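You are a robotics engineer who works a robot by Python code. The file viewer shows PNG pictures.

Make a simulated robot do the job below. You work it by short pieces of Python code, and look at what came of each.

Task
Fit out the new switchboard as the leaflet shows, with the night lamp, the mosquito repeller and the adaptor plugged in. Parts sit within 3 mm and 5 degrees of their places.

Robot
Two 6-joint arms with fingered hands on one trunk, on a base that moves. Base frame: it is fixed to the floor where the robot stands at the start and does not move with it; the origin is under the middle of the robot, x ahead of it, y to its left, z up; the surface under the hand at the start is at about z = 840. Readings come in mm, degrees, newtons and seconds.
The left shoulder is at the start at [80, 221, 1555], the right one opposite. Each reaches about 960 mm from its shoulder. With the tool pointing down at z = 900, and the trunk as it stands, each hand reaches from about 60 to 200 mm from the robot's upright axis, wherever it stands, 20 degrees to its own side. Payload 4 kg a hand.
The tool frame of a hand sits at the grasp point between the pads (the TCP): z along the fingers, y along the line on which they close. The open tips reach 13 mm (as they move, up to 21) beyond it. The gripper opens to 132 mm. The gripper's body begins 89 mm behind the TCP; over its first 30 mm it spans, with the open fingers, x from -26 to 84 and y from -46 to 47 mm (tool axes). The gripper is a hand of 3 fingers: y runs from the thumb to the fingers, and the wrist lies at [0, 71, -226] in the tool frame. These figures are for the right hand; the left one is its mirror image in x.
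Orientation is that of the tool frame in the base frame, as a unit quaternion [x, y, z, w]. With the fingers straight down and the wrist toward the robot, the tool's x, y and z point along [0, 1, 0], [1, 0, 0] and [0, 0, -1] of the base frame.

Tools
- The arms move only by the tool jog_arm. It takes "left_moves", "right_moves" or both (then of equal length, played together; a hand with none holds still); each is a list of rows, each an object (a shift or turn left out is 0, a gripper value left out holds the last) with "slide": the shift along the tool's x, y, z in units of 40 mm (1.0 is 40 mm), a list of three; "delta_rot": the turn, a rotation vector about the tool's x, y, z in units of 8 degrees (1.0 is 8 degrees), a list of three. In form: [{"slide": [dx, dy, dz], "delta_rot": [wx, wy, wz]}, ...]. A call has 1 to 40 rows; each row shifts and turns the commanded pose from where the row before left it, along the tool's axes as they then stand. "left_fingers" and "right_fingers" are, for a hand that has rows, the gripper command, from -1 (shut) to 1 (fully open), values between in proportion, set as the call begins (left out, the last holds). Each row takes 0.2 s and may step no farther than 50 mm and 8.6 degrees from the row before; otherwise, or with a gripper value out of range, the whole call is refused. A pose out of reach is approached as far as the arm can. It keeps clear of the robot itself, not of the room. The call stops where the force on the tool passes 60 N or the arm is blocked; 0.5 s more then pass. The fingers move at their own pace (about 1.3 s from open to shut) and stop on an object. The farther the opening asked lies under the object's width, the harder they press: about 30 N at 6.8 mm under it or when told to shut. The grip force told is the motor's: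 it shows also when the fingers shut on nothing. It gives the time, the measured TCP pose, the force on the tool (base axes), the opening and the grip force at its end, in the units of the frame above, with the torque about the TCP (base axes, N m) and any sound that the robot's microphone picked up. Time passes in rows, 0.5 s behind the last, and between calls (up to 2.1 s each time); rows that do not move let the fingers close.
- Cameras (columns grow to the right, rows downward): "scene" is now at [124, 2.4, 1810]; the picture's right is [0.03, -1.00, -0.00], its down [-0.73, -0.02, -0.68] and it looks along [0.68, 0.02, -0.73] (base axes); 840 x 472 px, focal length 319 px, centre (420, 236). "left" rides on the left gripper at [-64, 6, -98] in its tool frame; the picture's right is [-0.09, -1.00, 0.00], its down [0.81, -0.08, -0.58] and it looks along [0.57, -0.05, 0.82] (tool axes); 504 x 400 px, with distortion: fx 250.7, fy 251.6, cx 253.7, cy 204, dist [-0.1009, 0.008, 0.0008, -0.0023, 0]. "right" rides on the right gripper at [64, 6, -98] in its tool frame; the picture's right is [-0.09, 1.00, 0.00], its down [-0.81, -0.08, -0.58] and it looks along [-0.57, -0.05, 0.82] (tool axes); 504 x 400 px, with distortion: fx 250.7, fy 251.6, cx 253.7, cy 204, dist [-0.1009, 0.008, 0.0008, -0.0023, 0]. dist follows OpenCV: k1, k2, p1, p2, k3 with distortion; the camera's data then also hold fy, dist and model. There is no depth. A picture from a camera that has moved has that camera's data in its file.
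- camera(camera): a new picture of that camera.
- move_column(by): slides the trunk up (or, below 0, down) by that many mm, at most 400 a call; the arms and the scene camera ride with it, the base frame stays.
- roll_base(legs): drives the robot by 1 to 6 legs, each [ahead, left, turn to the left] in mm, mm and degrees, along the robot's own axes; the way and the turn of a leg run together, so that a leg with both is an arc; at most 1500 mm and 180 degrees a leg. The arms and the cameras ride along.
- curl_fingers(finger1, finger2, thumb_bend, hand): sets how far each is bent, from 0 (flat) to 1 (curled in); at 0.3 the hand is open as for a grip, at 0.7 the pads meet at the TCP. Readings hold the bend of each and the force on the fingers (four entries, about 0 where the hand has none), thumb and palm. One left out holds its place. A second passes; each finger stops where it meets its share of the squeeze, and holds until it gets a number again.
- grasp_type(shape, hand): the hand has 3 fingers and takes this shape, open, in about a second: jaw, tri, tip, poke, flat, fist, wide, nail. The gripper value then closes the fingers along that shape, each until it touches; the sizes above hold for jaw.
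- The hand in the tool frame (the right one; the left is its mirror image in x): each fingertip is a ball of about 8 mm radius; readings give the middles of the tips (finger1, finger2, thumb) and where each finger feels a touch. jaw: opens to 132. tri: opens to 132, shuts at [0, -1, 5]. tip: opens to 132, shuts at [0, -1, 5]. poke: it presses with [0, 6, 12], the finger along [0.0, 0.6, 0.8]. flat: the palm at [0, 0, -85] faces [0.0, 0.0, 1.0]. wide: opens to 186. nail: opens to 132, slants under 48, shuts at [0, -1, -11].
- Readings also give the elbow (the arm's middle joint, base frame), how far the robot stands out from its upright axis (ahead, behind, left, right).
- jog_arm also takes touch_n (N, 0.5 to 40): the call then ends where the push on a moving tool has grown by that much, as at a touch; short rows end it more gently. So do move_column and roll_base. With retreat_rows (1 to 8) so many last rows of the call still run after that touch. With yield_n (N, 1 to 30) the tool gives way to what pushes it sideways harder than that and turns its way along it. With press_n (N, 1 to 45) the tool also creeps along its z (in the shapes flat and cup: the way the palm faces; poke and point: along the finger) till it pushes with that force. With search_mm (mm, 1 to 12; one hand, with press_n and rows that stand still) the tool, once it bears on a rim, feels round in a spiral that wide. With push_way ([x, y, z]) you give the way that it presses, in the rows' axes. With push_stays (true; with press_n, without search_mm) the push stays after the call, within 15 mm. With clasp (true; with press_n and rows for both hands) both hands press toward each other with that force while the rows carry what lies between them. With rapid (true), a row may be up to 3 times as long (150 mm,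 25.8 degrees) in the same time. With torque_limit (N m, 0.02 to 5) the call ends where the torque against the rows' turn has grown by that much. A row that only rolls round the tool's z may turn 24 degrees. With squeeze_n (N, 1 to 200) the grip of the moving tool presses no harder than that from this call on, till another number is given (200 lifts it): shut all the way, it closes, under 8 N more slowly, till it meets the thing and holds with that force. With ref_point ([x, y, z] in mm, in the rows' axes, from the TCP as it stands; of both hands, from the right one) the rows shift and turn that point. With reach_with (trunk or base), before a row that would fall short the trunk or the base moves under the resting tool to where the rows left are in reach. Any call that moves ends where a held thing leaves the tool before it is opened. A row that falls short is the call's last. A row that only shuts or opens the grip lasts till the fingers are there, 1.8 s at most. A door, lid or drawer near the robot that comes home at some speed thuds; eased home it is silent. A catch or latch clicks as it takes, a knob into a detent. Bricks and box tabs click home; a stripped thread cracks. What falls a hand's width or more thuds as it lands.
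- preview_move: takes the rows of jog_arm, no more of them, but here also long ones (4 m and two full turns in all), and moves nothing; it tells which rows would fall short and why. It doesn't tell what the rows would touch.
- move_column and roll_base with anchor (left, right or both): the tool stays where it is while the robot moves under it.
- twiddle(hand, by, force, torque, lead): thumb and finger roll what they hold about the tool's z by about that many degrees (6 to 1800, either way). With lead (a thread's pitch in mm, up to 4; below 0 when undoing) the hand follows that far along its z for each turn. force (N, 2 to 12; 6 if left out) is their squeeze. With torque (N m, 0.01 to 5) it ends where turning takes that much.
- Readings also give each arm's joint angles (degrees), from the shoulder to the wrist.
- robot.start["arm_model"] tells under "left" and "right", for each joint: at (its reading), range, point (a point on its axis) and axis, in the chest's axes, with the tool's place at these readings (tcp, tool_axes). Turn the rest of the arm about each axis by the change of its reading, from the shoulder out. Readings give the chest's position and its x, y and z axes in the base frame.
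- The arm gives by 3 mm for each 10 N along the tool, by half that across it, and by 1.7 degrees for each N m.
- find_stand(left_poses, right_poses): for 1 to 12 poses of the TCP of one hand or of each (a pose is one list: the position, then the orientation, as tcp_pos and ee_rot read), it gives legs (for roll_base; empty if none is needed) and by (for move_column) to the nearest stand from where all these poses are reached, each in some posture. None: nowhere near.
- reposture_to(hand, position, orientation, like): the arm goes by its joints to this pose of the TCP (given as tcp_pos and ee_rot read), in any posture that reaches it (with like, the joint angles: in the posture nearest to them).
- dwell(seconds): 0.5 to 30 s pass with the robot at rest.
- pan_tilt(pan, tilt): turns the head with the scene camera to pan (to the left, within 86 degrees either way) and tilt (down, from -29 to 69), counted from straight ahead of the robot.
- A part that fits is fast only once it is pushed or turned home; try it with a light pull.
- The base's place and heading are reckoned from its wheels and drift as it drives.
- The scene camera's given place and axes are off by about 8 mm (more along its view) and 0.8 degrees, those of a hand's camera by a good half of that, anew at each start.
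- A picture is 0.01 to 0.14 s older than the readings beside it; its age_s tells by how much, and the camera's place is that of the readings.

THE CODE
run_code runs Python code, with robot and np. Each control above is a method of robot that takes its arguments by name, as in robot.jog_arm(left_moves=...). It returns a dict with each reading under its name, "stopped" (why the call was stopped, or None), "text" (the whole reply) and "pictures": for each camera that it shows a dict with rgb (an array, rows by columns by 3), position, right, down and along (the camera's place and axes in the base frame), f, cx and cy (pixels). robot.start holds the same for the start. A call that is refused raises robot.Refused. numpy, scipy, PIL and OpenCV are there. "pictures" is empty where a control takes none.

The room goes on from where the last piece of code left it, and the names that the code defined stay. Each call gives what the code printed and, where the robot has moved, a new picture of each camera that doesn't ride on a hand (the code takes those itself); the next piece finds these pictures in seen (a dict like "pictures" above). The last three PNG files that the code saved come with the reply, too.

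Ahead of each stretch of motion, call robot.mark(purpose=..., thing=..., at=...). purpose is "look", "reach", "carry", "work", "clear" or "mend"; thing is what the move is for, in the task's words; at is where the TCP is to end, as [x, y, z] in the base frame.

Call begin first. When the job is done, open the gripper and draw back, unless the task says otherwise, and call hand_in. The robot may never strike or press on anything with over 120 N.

Request:
begin()

```text
The code runs in /workdir/runs/start0.
time_s: 0.0
left_tcp_pos: [649.8, 208.8, 989.2]
left_ee_rot: [0.707, 0.707, -0.001, -0.001]
left_wrist_force: [-0.3, 0.4, -0.1]
left_torque: [0.0, -0.01, 0.01]
left_opening: 132.1
left_grip_force: 0.1
left_shape: jaw
left_bend: [0.3, 0.3, 0.3]
left_finger forces: [0.0, 0.0, 0.0, 0.0, 0.0, 0.0]
left_fingertips: [[-12.7, 73.4, 5.7], [11.5, 73.8, 5.3], [0.1, -74.9, 3.9]]
left_joint angles: [-1.1, 53.5, 0.0, 17.9, 0.7, -111.3, 1.1]
left_elbow: [402.3, 218.4, 1360.3]
right_tcp_pos: [643.5, -224.3, 989.7]
right_ee_rot: [0.707, 0.707, 0.0, -0.001]
right_wrist_force: [0.0, 0.3, 0.6]
right_torque: [-0.01, 0.02, -0.03]
right_opening: 131.9
right_grip_force: 0.1
right_shape: jaw
right_bend: [0.3, 0.3, 0.3]
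right_finger forces: [0.0, 0.0, 0.0, 0.1, 0.0, 0.1]
right_fingertips: [[11.8, 74.0, 5.2], [-12.2, 74.1, 5.4], [0.0, -74.9, 4.3]]
right_joint angles: [0.3, 48.8, 0.0, 27.5, -0.2, -116.1, -0.3]
right_elbow: [385.4, -225.3, 1334.0]
trunk travel left (down, up): [-807.0, 33.0]
robot x, y, heading: [1.3, 0.6, 0.2]
stands out: [776.0, 290.0, 294.0, 293.0]
chest position: [6.3, -0.4, 1554.4]
chest axes: [[1.0, 0.0, -0.004], [0.0, 1.0, 0.0], [0.004, 0.0, 1.0]]
head pan, tilt: [1.6, 47.0]
at 0 s; pictures: scene
```

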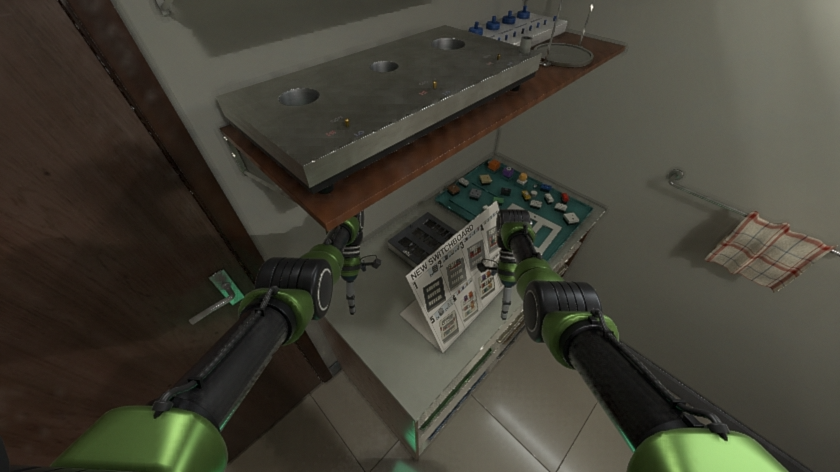

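```python
from PIL import Image
import cv2, json
print(robot.start.keys())
print(robot.start['text'] if 'text' in robot.start else '')
print(json.dumps(robot.start['arm_model'],default=str)[:3000])
P={}
for c in ['scene','left','right']:
    r=robot.camera(camera=c)
    p=r['pictures'][c]
    P[c]=p
    print(c,{k:v for k,v in p.items() if k!='rgb'})
    im=Image.fromarray(p['rgb'])
    im=im.resize((im.width*2,im.height*2),Image.LANCZOS)
    im.save(f'{c}0.png')
```

```text
dict_keys(['stopped', 'text', 'time_s', 'left_tcp_pos', 'left_ee_rot', 'left_wrist_force', 'left_torque', 'left_opening', 'left_grip_force', 'left_shape', 'left_bend', 'left_finger forces', 'left_fingertips', 'left_joint angles', 'left_elbow', 'right_tcp_pos', 'right_ee_rot', 'right_wrist_force', 'right_torque', 'right_opening', 'right_grip_force', 'right_shape', 'right_bend', 'right_finger forces', 'right_fingertips', 'right_joint angles', 'right_elbow', 'trunk travel left (down, up)', 'robot x, y, heading', 'stands out', 'chest position', 'chest axes', 'head pan, tilt', 'pictures', 'arm_model'])
time_s: 0.0
left_tcp_pos: [649.8, 208.8, 989.2]
left_ee_rot: [0.707, 0.707, -0.001, -0.001]
left_wrist_force: [-0.3, 0.4, -0.1]
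left_torque: [0.0, -0.01, 0.01]
left_opening: 132.1
left_grip_force: 0.1
left_shape: jaw
left_bend: [0.3, 0.3, 0.3]
left_finger forces: [0.0, 0.0, 0.0, 0.0, 0.0, 0.0]
left_fingertips: [[-12.7, 73.4, 5.7], [11.5, 73.8, 5.3], [0.1, -74.9, 3.9]]
left_joint angles: [-1.1, 53.5, 0.0, 17.9, 0.7, -111.3, 1.1]
left_elbow: [402.3, 218.4, 1360.3]
right_tcp_pos: [643.5, -224.3, 989.7]
right_ee_rot: [0.707, 0.707, 0.0, -0.001]
right_wrist_force: [0.0, 0.3, 0.6]
right_torque: [-0.01, 0.02, -0.03]
right_opening: 131.9
right_grip_force: 0.1
right_shape: jaw
right_bend: [0.3, 0.3, 0.3]
right_finger forces: [0.0, 0.0, 0.0, 0.1, 0.0, 0.1]
right_fingertips: [[11.8, 74.0, 5.2], [-12.2, 74.1, 5.4], [0.0, -74.9, 4.3]]
right_joint angles: [0.3, 48.8, 0.0, 27.5, -0.2, -116.1, -0.3]
right_elbow: [385.4, -225.3, 1334.0]
trunk travel left (down, up): [-807.0, 33.0]
robot x, y, heading: [1.3, 0.6, 0.2]
stands out: [776.0, 290.0, 294.0, 293.0]
chest position: [6.3, -0.4, 1554.4]
chest axes: [[1.0, 0.0, -0.004], [0.0, 1.0, 0.0], [0.004, 0.0, 1.0]]
head pan, tilt: [1.6, 47.0]
{"left": {"at": [-1.07, 53.55, 0.0, 17.88, 0.74, -111.29, 1.09], "range": [[-107.0, 107.0], [-66.0, 124.0], [0.0, 0.0], [2.0, 147.0], [-164.0, 164.0], [-115.0, 115.0], [-172.0, 172.0]], "point": [[73.3, 220.9, 104.0], [73.8, 220.9, 0.4], [164.5, 219.2, -66.0], [398.6, 214.8, -190.5], [490.6, 213.1, -261.0], [711.3, 209.0, -334.2], [666.6, 209.0, -388.1]], "axis": [[-0.004, 0.0, 1.0], [-0.0187, -0.9998, 0.0], [0.0, 0.0, 0.0], [-0.0187, -0.9998, 0.0], [-0.949, 0.0178, 0.3147], [-0.0147, -0.9998, 0.0122], [0.638, 0.0, 0.77]], "slides": [false, false, false, false, false, false, false], "tcp": [642.0, 208.9, -560.3], "tool_axes": [[0.0, 1.0, 0.0], [1.0, 0.0, 0.0062], [0.0062, 0.0, -1.0]]}, "right": {"at": [0.32, 48.77, 0.0, 27.48, -0.23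, -116.11, -0.35], "range": [[-107.0, 107.0], [-66.0, 124.0], [0.0, 0.0], [2.0, 147.0], [-164.0, 164.0], [-115.0, 115.0], [-172.0, 172.0]], "point": [[73.3, -220.8, 104.1], [73.8, -220.8, 0.5], [158.7, -221.2, -73.4], [381.7, -222.5, -216.9], [479.2, -223.0, -279.4], [705.3, -224.3, -333.8], [660.7, -224.3, -387.7]], "axis": [[0.004, 0.0, -1.0], [-0.0056, -1.0, 0.0], [0.0, 0.0, 0.0], [-0.0056, -1.0, 0.0], [0.9723, -0.0054, -0.2338], [-0.0047, -1.0, 0.0039], [-0.6378, 0.0, -0.7702]], "slides": [false, false, false, false, false, false, false], "tcp": [636.1, -224.3, -559.9], "tool_axes": [[0.0, 1.0, -0.0001], [1.0, 0.0, 0.0065], [0.0065, -0.0001, -1.0]]}}
scene {'position': array([ 124. ,    2.4, 1810. ]), 'right': array([ 2.780e-02, -9.996e-01, -2.000e-04]), 'down': array([-0.7344, -0.0203, -0.6785]), 'along': array([ 0.6782,  0.0189, -0.7346]), 'f': 319.0, 'cx': 420.0, 'cy': 236.0, 'age_s': 0.045}
left {'position': array([ 656.4,  144.6, 1087.4]), 'right': array([-0.9957, -0.0925,  0.0028]), 'down': array([-0.0741,  0.815 ,  0.5747]), 'along': array([-0.0555,  0.572 , -0.8184]), 'f': 250.7, 'cx': 253.7, 'cy': 204.0, 'fy': 251.6, 'dist': array([-0.1009,  0.008 ,  0.0008, -0.0023,  0.    ]), 'model': 'radial', 'age_s': 0.025}
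right {'position': array([ 649.9, -161.1, 1088.6]), 'right': array([ 0.9957, -0.0926, -0.0039]), 'down': array([-0.0736, -0.8152,  0.5745]), 'along': array([-0.0564, -0.5718, -0.8185]), 'f': 250.7, 'cx': 253.7, 'cy': 204.0, 'fy': 251.6, 'dist': array([-0.1009,  0.008 ,  0.0008, -0.0023,  0.    ]), 'model': 'radial', 'age_s': 0.029}
at 0 s; pictures: scene0.png, left0.png, right0.png
```

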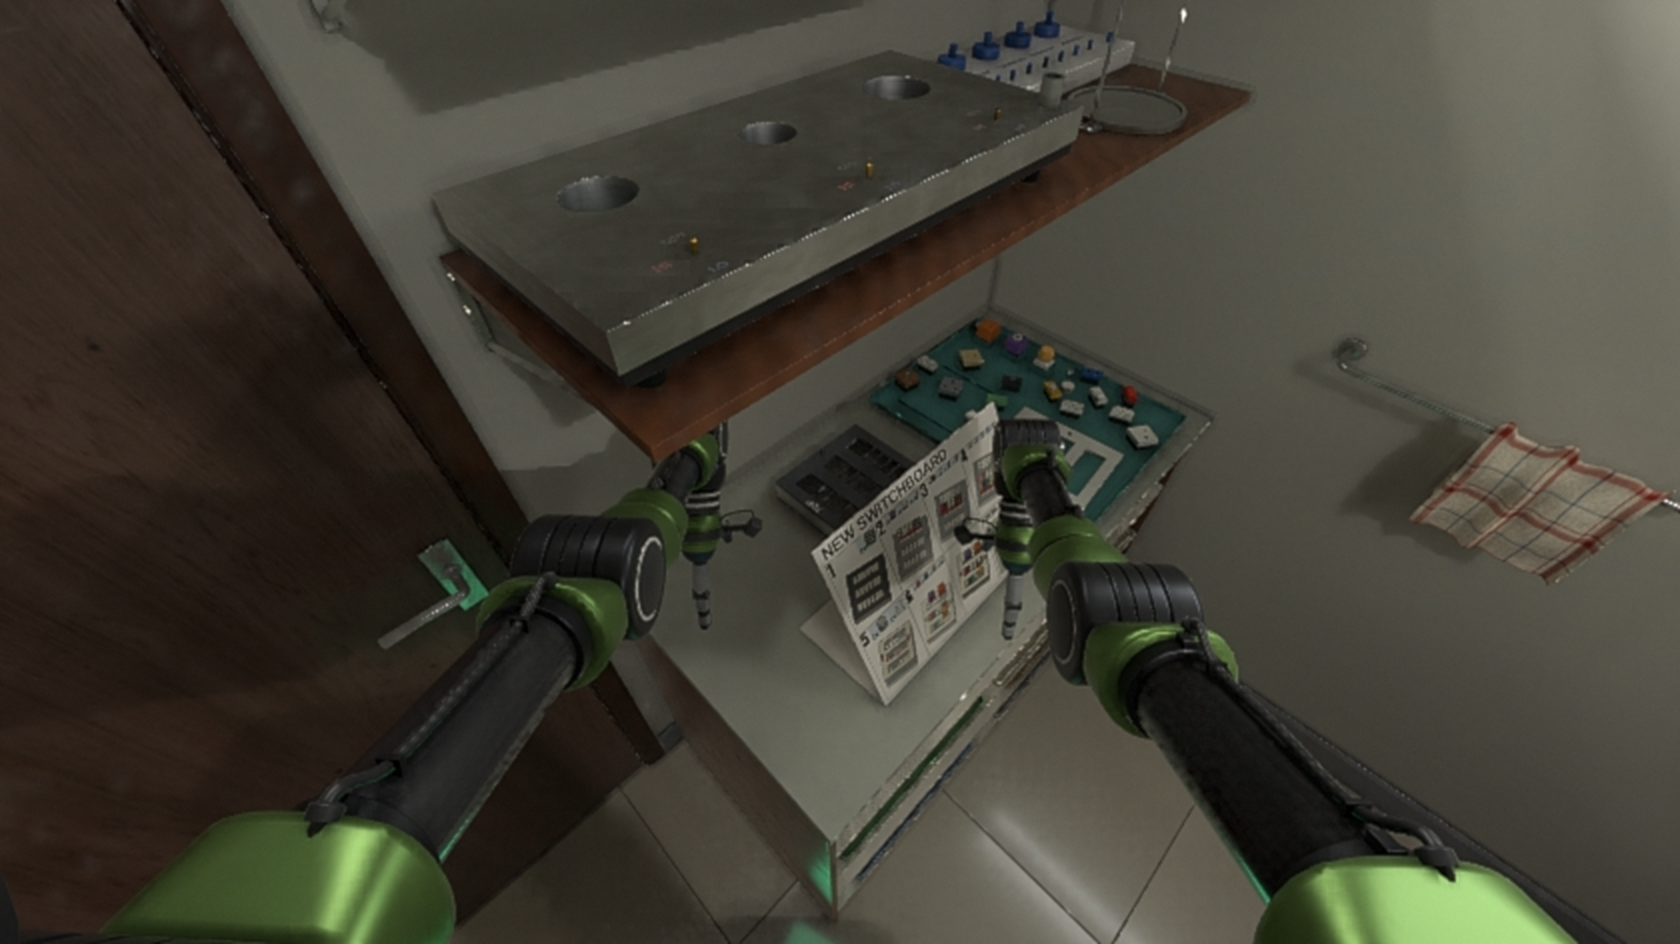

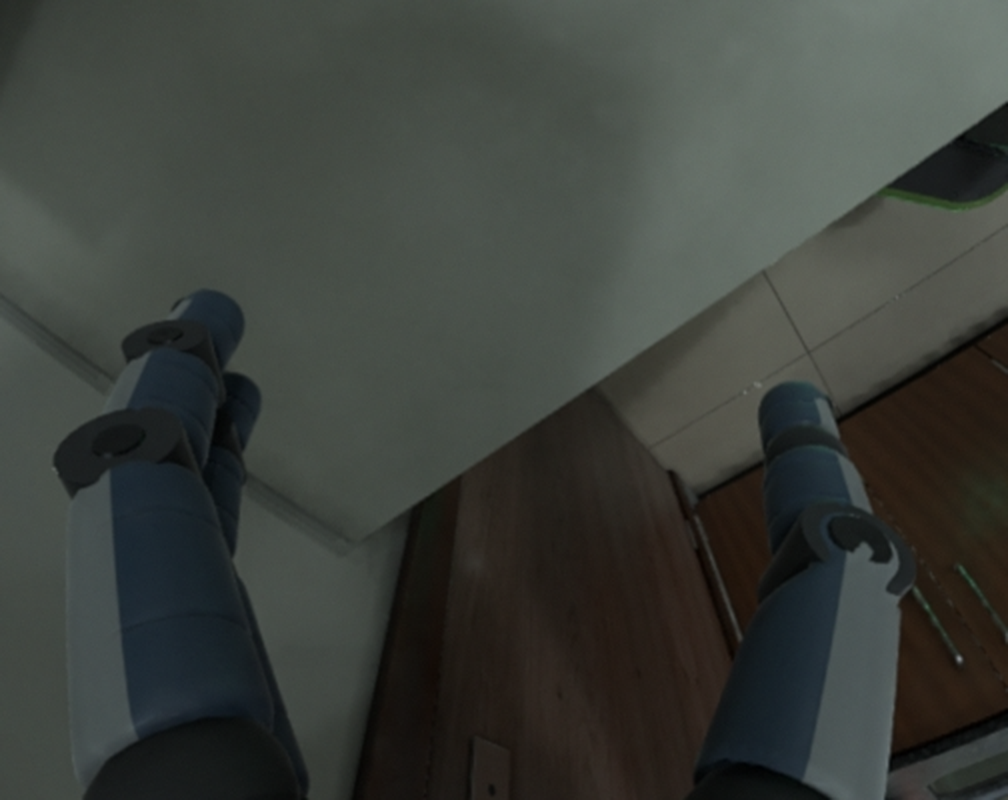

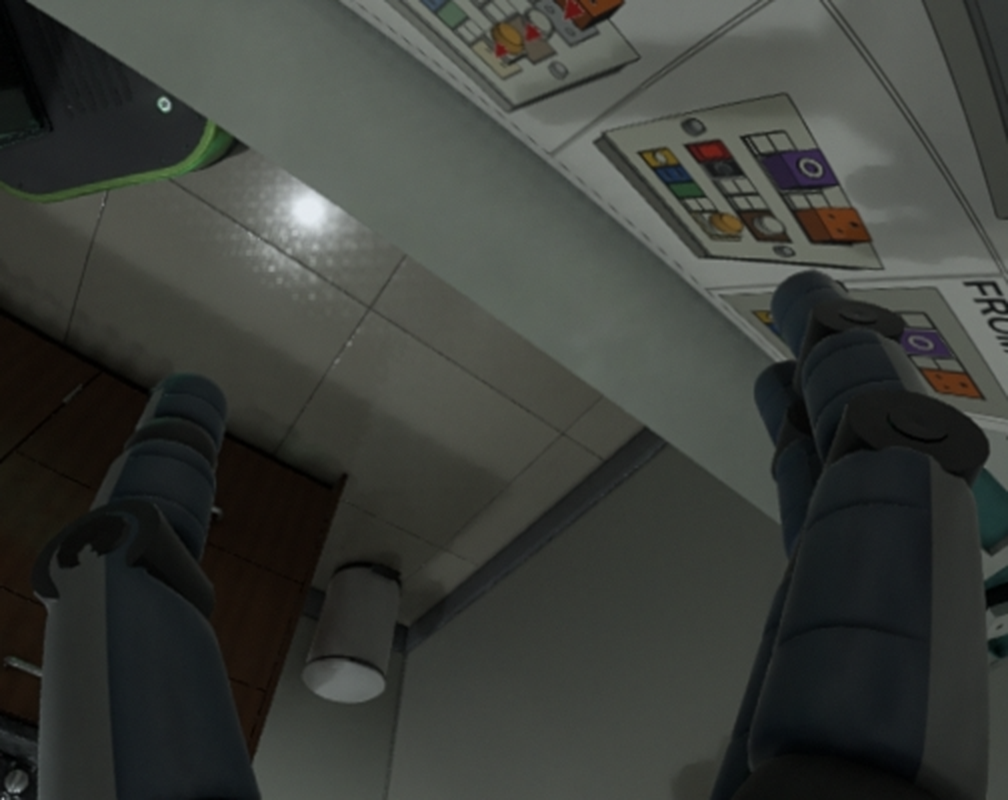

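```python
from scipy.spatial.transform import Rotation as Rot
def ray(p,u,v):
    if 'dist' in p:
        K=np.array([[p['f'],0,p['cx']],[0,p['fy'],p['cy']],[0,0,1]])
        x,y=cv2.undistortPointsIter(np.array([[[u,v]]],float),K,np.array(p['dist']),None,None,(3,50,1e-9))[0,0]
    else:
        x=(u-p['cx'])/p['f'];y=(v-p['cy'])/p['f']
    d=p['along']+x*p['right']+y*p['down']
    return d/np.linalg.norm(d)
def hit(p,u,v,z):
    d=ray(p,u,v);o=np.array(p['position'],float)
    return o+d*(z-o[2])/d[2]
def proj(p,X):
    X=np.atleast_2d(X)-p['position']
    x=X@p['right']/(X@p['along']);y=X@p['down']/(X@p['along'])
    if 'dist' in p:
        k1,k2,p1,p2,k3=p['dist'];r2=x*x+y*y;s=1+k1*r2+k2*r2*r2
        x,y=x*s+2*p1*x*y+p2*(r2+2*x*x),y*s+p1*(r2+2*y*y)+2*p2*x*y
        return np.c_[p['cx']+p['f']*x,p['cy']+p['fy']*y]
    return np.c_[p['cx']+p['f']*x,p['cy']+p['f']*y]
def crop(p,box,s,name,gain=1.0,gamma=1.0):
    a=p['rgb'].astype(float)
    a=255*np.clip(a*gain/255,0,1)**gamma
    im=Image.fromarray(a.astype(np.uint8)).crop(box)
    im=im.resize((int(im.width*s),int(im.height*s)),Image.BICUBIC);im.save(name)
np.set_printoptions(precision=1,suppress=True)
s=P['scene']
for n,(u,v) in dict(cfl=(833,845),cfr=(1214,417),cbr=(993,305),leafL=(886,704),leafLb=(801,630),sb1=(775,495),sb2=(857,435),mat1=(872,398),mat2=(985,313),mat3=(1188,418)).items():
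    print(n,hit(s,u/2,v/2,840))
for n,(u,v) in dict(cfl_floor=(833,915)).items():
    print(n,hit(s,u/2,v/2,0))
for z in (1300,1350,1400,1450):
  print(z,[hit(s,u/2,v/2,z) for (u,v) in [(652,447),(1252,92),(440,257)]])
print(hit(P['left'],352/2,543/2,840))
crop(s,(380,140,620,370),6,'c.png',1.4)
```

```text
cfl [337.1  17.8 840. ]
cfr [1211.  -808.5  840. ]
cbr [1651.3 -372.9  840. ]
leafL [532.4 -57.5 840. ]
leafLb [655.6  83.  840. ]
sb1 [953.2 155.8 840. ]
sb2 [1130.7   -6.7  840. ]
mat1 [1255.   -40.3  840. ]
mat2 [1612.  -346.2  840. ]
mat3 [1206.1 -749.   840. ]
cfl_floor [376.1  26.1   0. ]
1300 [array([ 627.4,  228.8, 1300. ]), array([1872.7, -945.6, 1300. ]), array([1039.8,  660.2, 1300. ])]
1350 [array([ 578. ,  206.6, 1350. ]), array([1701.2, -852.6, 1350. ]), array([ 950. ,  595.7, 1350. ])]
1400 [array([ 528.7,  184.4, 1400. ]), array([1529.8, -759.7, 1400. ]), array([ 860.2,  531.2, 1400. ])]
1450 [array([ 479.3,  162.2, 1450. ]), array([1358.4, -666.8, 1450. ]), array([ 770.4,  466.8, 1450. ])]
[745.  451.8 840. ]
at 0 s; pictures: c.png
```

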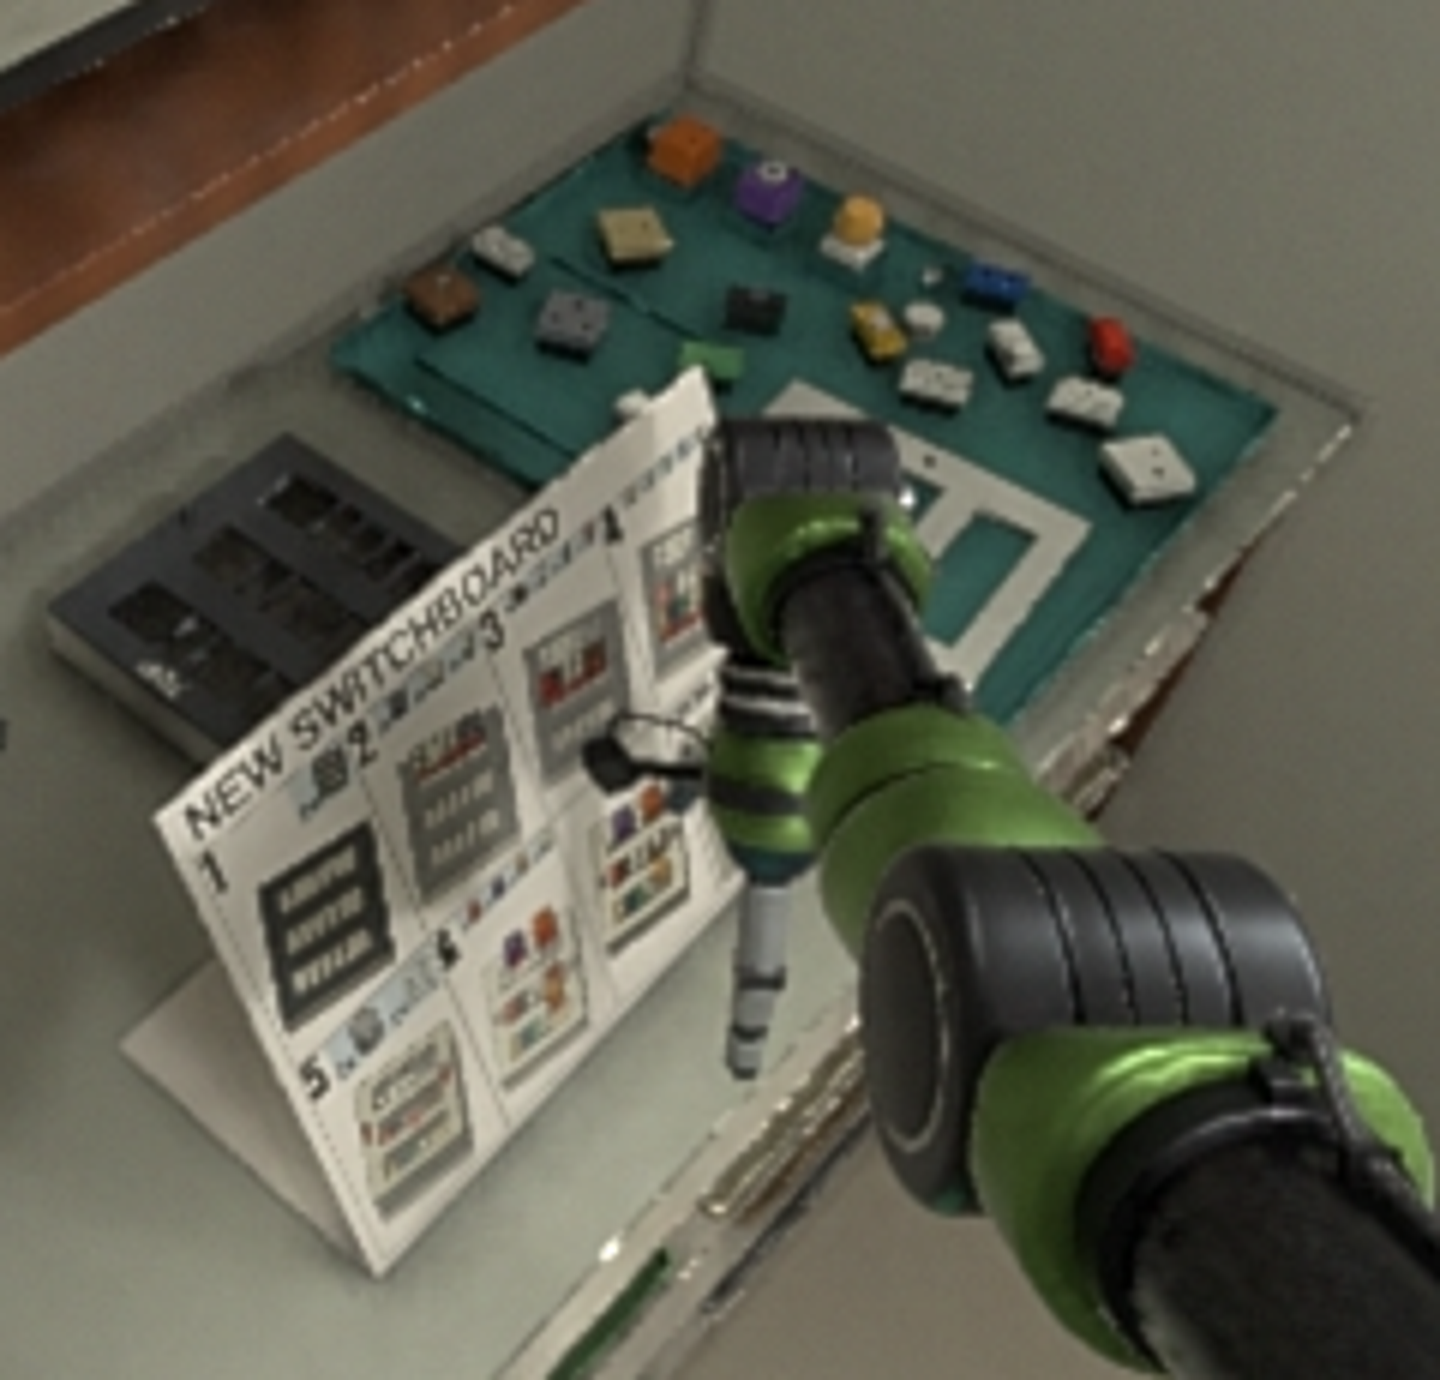

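```python
import time
O=np.array([337.1,17.8,0]);TH=np.radians(46.6)
def setframe(o,th):
    global O,TH,RC
    O=np.array(o,float);TH=th
    RC=np.array([[np.sin(th),np.cos(th),0],[-np.cos(th),np.sin(th),0],[0,0,1]])  # columns u,v,z in base
setframe(O,TH)
def toC(X): return (np.array(X,float)-O)@RC
def toB(X): return np.array(X,float)@RC.T+O
s=P['scene']
def cr(u,v): return (380+u/6-0.5,140+v/6-0.5)
for n,uv,zs in [('lf',cr(378,1278),[840]),('lb',cr(120,1047),[840]),('ltop',cr(152,820),[1040,1080,1120,1160]),('rtop',cr(698,365),[1040,1080,1120,1160]),
  ('sb1',cr(48,608),[840,870,880]),('sb2',cr(288,432),[840,870,880]),('cfr',cr(1362,415),[840]),('cbr',cr(692,80),[840])]:
    print(n,[toC(hit(s,*uv,z)) for z in zs])
for z in (1350,1375,1400,1425):
  print(z,[toC(hit(s,u/2,v/2,z)) for (u,v) in [(652,447),(653,460),(1252,92),(440,257)]])
r=P['right']
for n,uv,z in [('cab',(345,475),0),('cab2',(0,310),0),('corner',(405,650),0),('wallbase',(650,432),0),('bin',(365,575),0),('base1',(235,145),150),('base2',(40,200),150)]:
    print(n,toC(hit(r,uv[0]/2,uv[1]/2,z)),hit(r,uv[0]/2,uv[1]/2,z))
r=P['left']
for n,uv,z in [('cbl',(352,543),840),('door',(600,388),0),('door2',(672,470),0),('cab',(700,495),0),('cab',(1005,320),0)]:
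    print(n,toC(hit(r,uv[0]/2,uv[1]/2,z)))
print('robot',toC([0,0,0]),'L',toC(robot.start['left_tcp_pos']),'R',toC(robot.start['right_tcp_pos']))
for uv in [(1345,365),(1680,505)]:
    d=ray(s,uv[0]/2,uv[1]/2)@RC;o=toC(s['position'])
    print('rail',[o+d*(U-o[0])/d[0] for U in (1130,1200)])
```

```text
lf [array([191.3,  79.5, 840. ])]
lb [array([186.7, 271.3, 840. ])]
ltop [array([ 213.3,  263. , 1040. ]), array([ 194.7,  241.2, 1080. ]), array([ 176.1,  219.3, 1120. ]), array([ 157.5,  197.5, 1160. ])]
rtop [array([ 680.9,  274.5, 1040. ]), array([ 638.,  252., 1080.]), array([ 595.1,  229.6, 1120. ]), array([ 552.3,  207.1, 1160. ])]
sb1 [array([376.5, 550.7, 840. ]), array([360.4, 528.8, 870. ]), array([355. , 521.5, 880. ])]
sb2 [array([618. , 557.3, 840. ]), array([594.4, 535.1, 870. ]), array([586.6, 527.8, 880. ])]
cfr [array([1200. ,    1.2,  840. ])]
cbr [array([1214.2,  623.6,  840. ])]
1350 [array([  45.4,  302.7, 1350. ]), array([  35.7,  286.4, 1350. ]), array([1589.2,  304.8, 1350. ]), array([  48.2,  841. , 1350. ])]
1375 [array([  35. ,  277.7, 1375. ]), array([  25.9,  262.3, 1375. ]), array([1495. ,  279.7, 1375. ]), array([  37.7,  786.7, 1375. ])]
1400 [array([  24.7,  252.7, 1400. ]), array([  16.1,  238.2, 1400. ]), array([1400.8,  254.6, 1400. ]), array([  27.3,  732.5, 1400. ])]
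1425 [array([  14.4,  227.7, 1425. ]), array([   6.3,  214. , 1425. ]), array([1306.6,  229.4, 1425. ]), array([  16.8,  678.2, 1425. ])]
cab [  589.3 -1007.4     0. ] [   73.2 -1119.1     0. ]
cab2 [ -412.8 -1090.4     0. ] [-712.  -490.8    0. ]
corner [ 1242.1 -1751.2     0. ] [   36.3 -2108.      0. ]
wallbase [1178.3 -338.2    0. ] [  960.9 -1037.5     0. ]
bin [  866.7 -1398.4     0. ] [    6.1 -1593.7     0. ]
base1 [  33.3 -288.5  150. ] [ 163.1 -214.7  150. ]
base2 [-266.7 -608.9  150. ] [-275.  -241.4  150. ]
cbl [ -1.8 595.6 840. ]
door [-542.2  591.4    0. ]
door2 [-919.4  595.4    0. ]
cab [-1070.8   581.9     0. ]
cab [-1095.2  -374.9     0. ]
robot [-232.7 -244.6    0. ] L [ 96.  353.6 989.2] R [389.   34.6 989.7]
rail [array([1130. , -149.6, 1107.6]), array([1200. , -149.2, 1069. ])]
rail [array([1130., -598., 1101.]), array([1200. , -622.2, 1062. ])]
at 0 s; pictures: none, as the robot has not moved
```

```python
from scipy.optimize import least_squares
AM=robot.start['arm_model']
def rodr(a,t):
    K=np.array([[0,-a[2],a[1]],[a[2],0,-a[0]],[-a[1],a[0],0]])
    return np.eye(3)+np.sin(t)*K+(1-np.cos(t))*K@K
MD={h:dict(at=np.array(AM[h]['at']),pt=np.array(AM[h]['point']),ax=np.array([np.array(a)/max(np.linalg.norm(a),1e-9) for a in AM[h]['axis']]),tcp=np.array(AM[h]['tcp']),R=Rot.from_matrix(np.array(AM[h]['tool_axes']).T).as_matrix(),rg=np.array(AM[h]['range'])) for h in AM}
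def fk(h,q):
    m=MD[h];R=np.eye(3);t=np.zeros(3);pts=[];axs=[]
    for i in range(7):
        pts.append(R@m['pt'][i]+t);axs.append(R@m['ax'][i])
        if i==2: continue
        Ri=rodr(m['ax'][i],np.radians(q[i]-m['at'][i]))
        t=R@(m['pt'][i]-Ri@m['pt'][i])+t;R=R@Ri
    return R@m['tcp']+t,R@m['R'],np.array(pts),np.array(axs)
for h in MD:
    p,R,pts,axs=fk(h,np.zeros(7));print(h,p,'\n',R.round(2),'\n',pts,'\n',(axs*100).round(0))
    p,R,pts,axs=fk(h,[0,90,0,0,0,0,0]);print(pts,p)
def ik(h,pc,Rc,q0):
    # chest-frame target
    q=np.array(q0,float);idx=[0,1,3,4,5,6];rg=MD[h]['rg']
    for it in range(60):
        p,R,pts,axs=fk(h,q)
        e=np.r_[(pc-p)/300,Rot.from_matrix(Rc@R.T).as_rotvec()]
        if np.linalg.norm(e)<1e-4: break
        J=np.array([np.r_[np.cross(axs[i],p-pts[i])/300,axs[i]] for i in idx]).T
        dq=J.T@np.linalg.solve(J@J.T+1e-3*np.eye(6),e)
        dq*=min(1,0.5/np.abs(dq).max())
        q[idx]+=np.degrees(dq);q=np.clip(q,rg[:,0],rg[:,1])
    return q,np.linalg.norm(e)*300
def Rdown(yaw):  # counter frame: tool y along direction yaw (deg from +u ccw)
    y=np.array([np.cos(np.radians(yaw)),np.sin(np.radians(yaw)),0]);z=np.array([0,0,-1.])
    return np.c_[np.cross(y,z),y,z]
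def Rz(d): return rodr([0,0,1],np.radians(d))
seeds=[[0,50,0,40,a,b,c] for a in (-100,0,100) for b in (-60,60) for c in (-110,0,110)]
def sols(h,pC,RCt,stand):
    # stand: u,v,heading(deg from +u ccw),chest z
    Rb=Rz(stand[2]);c=np.array([stand[0],stand[1],stand[3]])+Rb@[5,0,0]
    out=[]
    for sd in seeds:
        q,e=ik(h,Rb.T@(np.array(pC)-c),Rb.T@RCt,sd)
        if e<1 and not any(np.abs(q-o[0]).max()<2 for o in out):
            pts=fk(h,q)[2]@Rb.T+c
            out.append((q,pts[3],pts[5]))
    return out
st=(700,-330,90,1400)
for nm,pt in dict(board=(477,415,880),far=(1080,520,860),mid=(950,300,860)).items():
  for yaw in range(0,360,45):
    for q,el,wr in sols('right',pt,Rdown(yaw),st): print(nm,yaw,q.round(0),el.round(0),wr.round(0))
```

```text
left [ 168.4  220.7 -934.5] 
 [[ 0.   0.8  0.7]
 [ 1.   0.  -0. ]
 [-0.   0.7 -0.8]] 
 [[  73.3  220.9  104. ]
 [  73.8  220.9    0.4]
 [  74.3  220.9 -112. ]
 [ 113.2  220.8 -374.3]
 [  75.7  220.9 -484. ]
 [  76.6  220.9 -716.6]
 [  76.9  220.9 -786.6]] 
 [[  -0.    0.  100.]
 [  -0. -100.    0.]
 [   0.    0.    0.]
 [  -0. -100.    0.]
 [  -0.    0.  100.]
 [  -0. -100.    0.]
 [  -0.    0.  100.]]
[[ 73.3 220.9 104. ]
 [ 73.8 220.9   0.4]
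 [186.2 220.9   0.9]
 [448.5 220.9  39.8]
 [558.2 220.9   2.3]
 [790.8 220.9   3.2]
 [860.8 220.9   3.5]] [1008.7  220.8   95. ]
right [ 168.4 -220.8 -934.4] 
 [[ 0.   0.8  0.7]
 [ 1.   0.  -0. ]
 [-0.   0.7 -0.8]] 
 [[  73.3 -220.8  104.1]
 [  73.8 -220.8    0.5]
 [  74.2 -220.7 -112.1]
 [ 113.2 -220.8 -374.4]
 [  75.7 -220.7 -483.9]
 [  76.6 -220.8 -716.5]
 [  76.9 -220.8 -786.4]] 
 [[   0.    0. -100.]
 [  -0. -100.    0.]
 [   0.    0.    0.]
 [  -0. -100.    0.]
 [   0.    0. -100.]
 [  -0. -100.    0.]
 [   0.   -0. -100.]]
[[  73.3 -220.8  104.1]
 [  73.8 -220.8    0.5]
 [ 186.4 -220.7    0.9]
 [ 448.7 -220.8   39.9]
 [ 558.2 -220.7    2.4]
 [ 790.8 -220.8    3.3]
 [ 860.7 -220.8    3.6]] [1008.7 -220.8   95.1]
mid 0 [  10.   29.    0.   66.   40. -101.   86.] [ 959.  -39. 1092.] [1021.  300. 1086.]
mid 0 [  10.   29.    0.   66. -140.  101.  -94.] [ 959.  -38. 1092.] [1021.  300. 1086.]
mid 180 [ -4.  28.   0.  68. -40. -98. -91.] [ 905.  -43. 1087.] [ 879.  300. 1086.]
mid 180 [ -4.  28.   0.  68. 140.  97.  89.] [ 905.  -43. 1087.] [ 879.  300. 1086.]
mid 225 [  -2.   19.    0.   82.  -30.  -74. -131.] [ 914.  -93. 1059.] [ 900.  250. 1086.]
mid 225 [ -2.  19.   0.  82. 150.  74.  49.] [ 914.  -93. 1059.] [ 900.  250. 1086.]
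mid 315 [   9.   20.    0.   80. -148.   77.  -55.] [ 946.  -89. 1061.] [1000.  250. 1086.]
mid 315 [  9.  20.   0.  80.  32. -77. 125.] [ 946.  -89. 1061.] [1000.  250. 1086.]
at 0 s; pictures: none, as the robot has not moved
```

```python
def avgpic(c,n=6):
    ps=[robot.camera(camera=c)['pictures'][c] for i in range(n)]
    p=dict(ps[-1]);p['rgb']=np.mean([x['rgb'] for x in ps],0)
    return p
def ortho(p,org,ex,ey,w,h,res,gain=1.0,gamma=1.0,frame='C'):
    # image x along ex, image y along ey, from org
    xs=(np.arange(int(w/res))+.5)*res;ys=(np.arange(int(h/res))+.5)*res
    X=np.array(org,float)+xs[None,:,None]*np.array(ex,float)+ys[:,None,None]*np.array(ey,float)
    X=X.reshape(-1,3)
    if frame=='C': X=toB(X)
    uv=proj(p,X);D=X-p['position'];dz=D@p['along']
    bad=(dz<=0)|(np.linalg.norm(D,axis=1)>2.2*dz)
    uv[bad]=-100
    uv=uv.reshape(len(ys),len(xs),2).astype(np.float32)
    a=cv2.remap(p['rgb'].astype(np.float32),uv[...,0],uv[...,1],cv2.INTER_CUBIC)
    return (255*np.clip(a*gain/255,0,1)**gamma).astype(np.uint8)
A={c:avgpic(c) for c in ['scene','left','right']}
ims=[]
for z in (100,250):
    a=ortho(A['right'],(500,500,z),(0,-1,0),(-1,0,0),1000,1000,1.5,2,0.7,'B')
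    b=ortho(A['left'],(500,500,z),(0,-1,0),(-1,0,0),1000,1000,1.5,2,0.7,'B')
    c=np.concatenate([b[:,:333],a[:,333:]],1)
    for k in range(0,1000,100):
        c[int(k/1.5),::4]=255;c[::4,int(k/1.5)]=255
    ims.append(c)
Image.fromarray(np.concatenate(ims,1)).save('a.png')
crop(A['right'],(180,0,504,220),4.5,'b.png',1.6)
Image.fromarray(ortho(A['scene'],(300,650,855),(1,0,0),(0,-1,0),950,700,0.7,1.6)).save('c.png')
print(robot.find_stand(left_poses=[list(toB([477,415,880]))+list(Rot.from_matrix(RC@Rdown(0)).as_quat())])['text'])
```

```text
legs: [[450.0, -525.0, 0.0], [0.0, 0.0, -15.0]]
by: -200.0
at 0 s; pictures: scene, a.png, b.png, c.png
```

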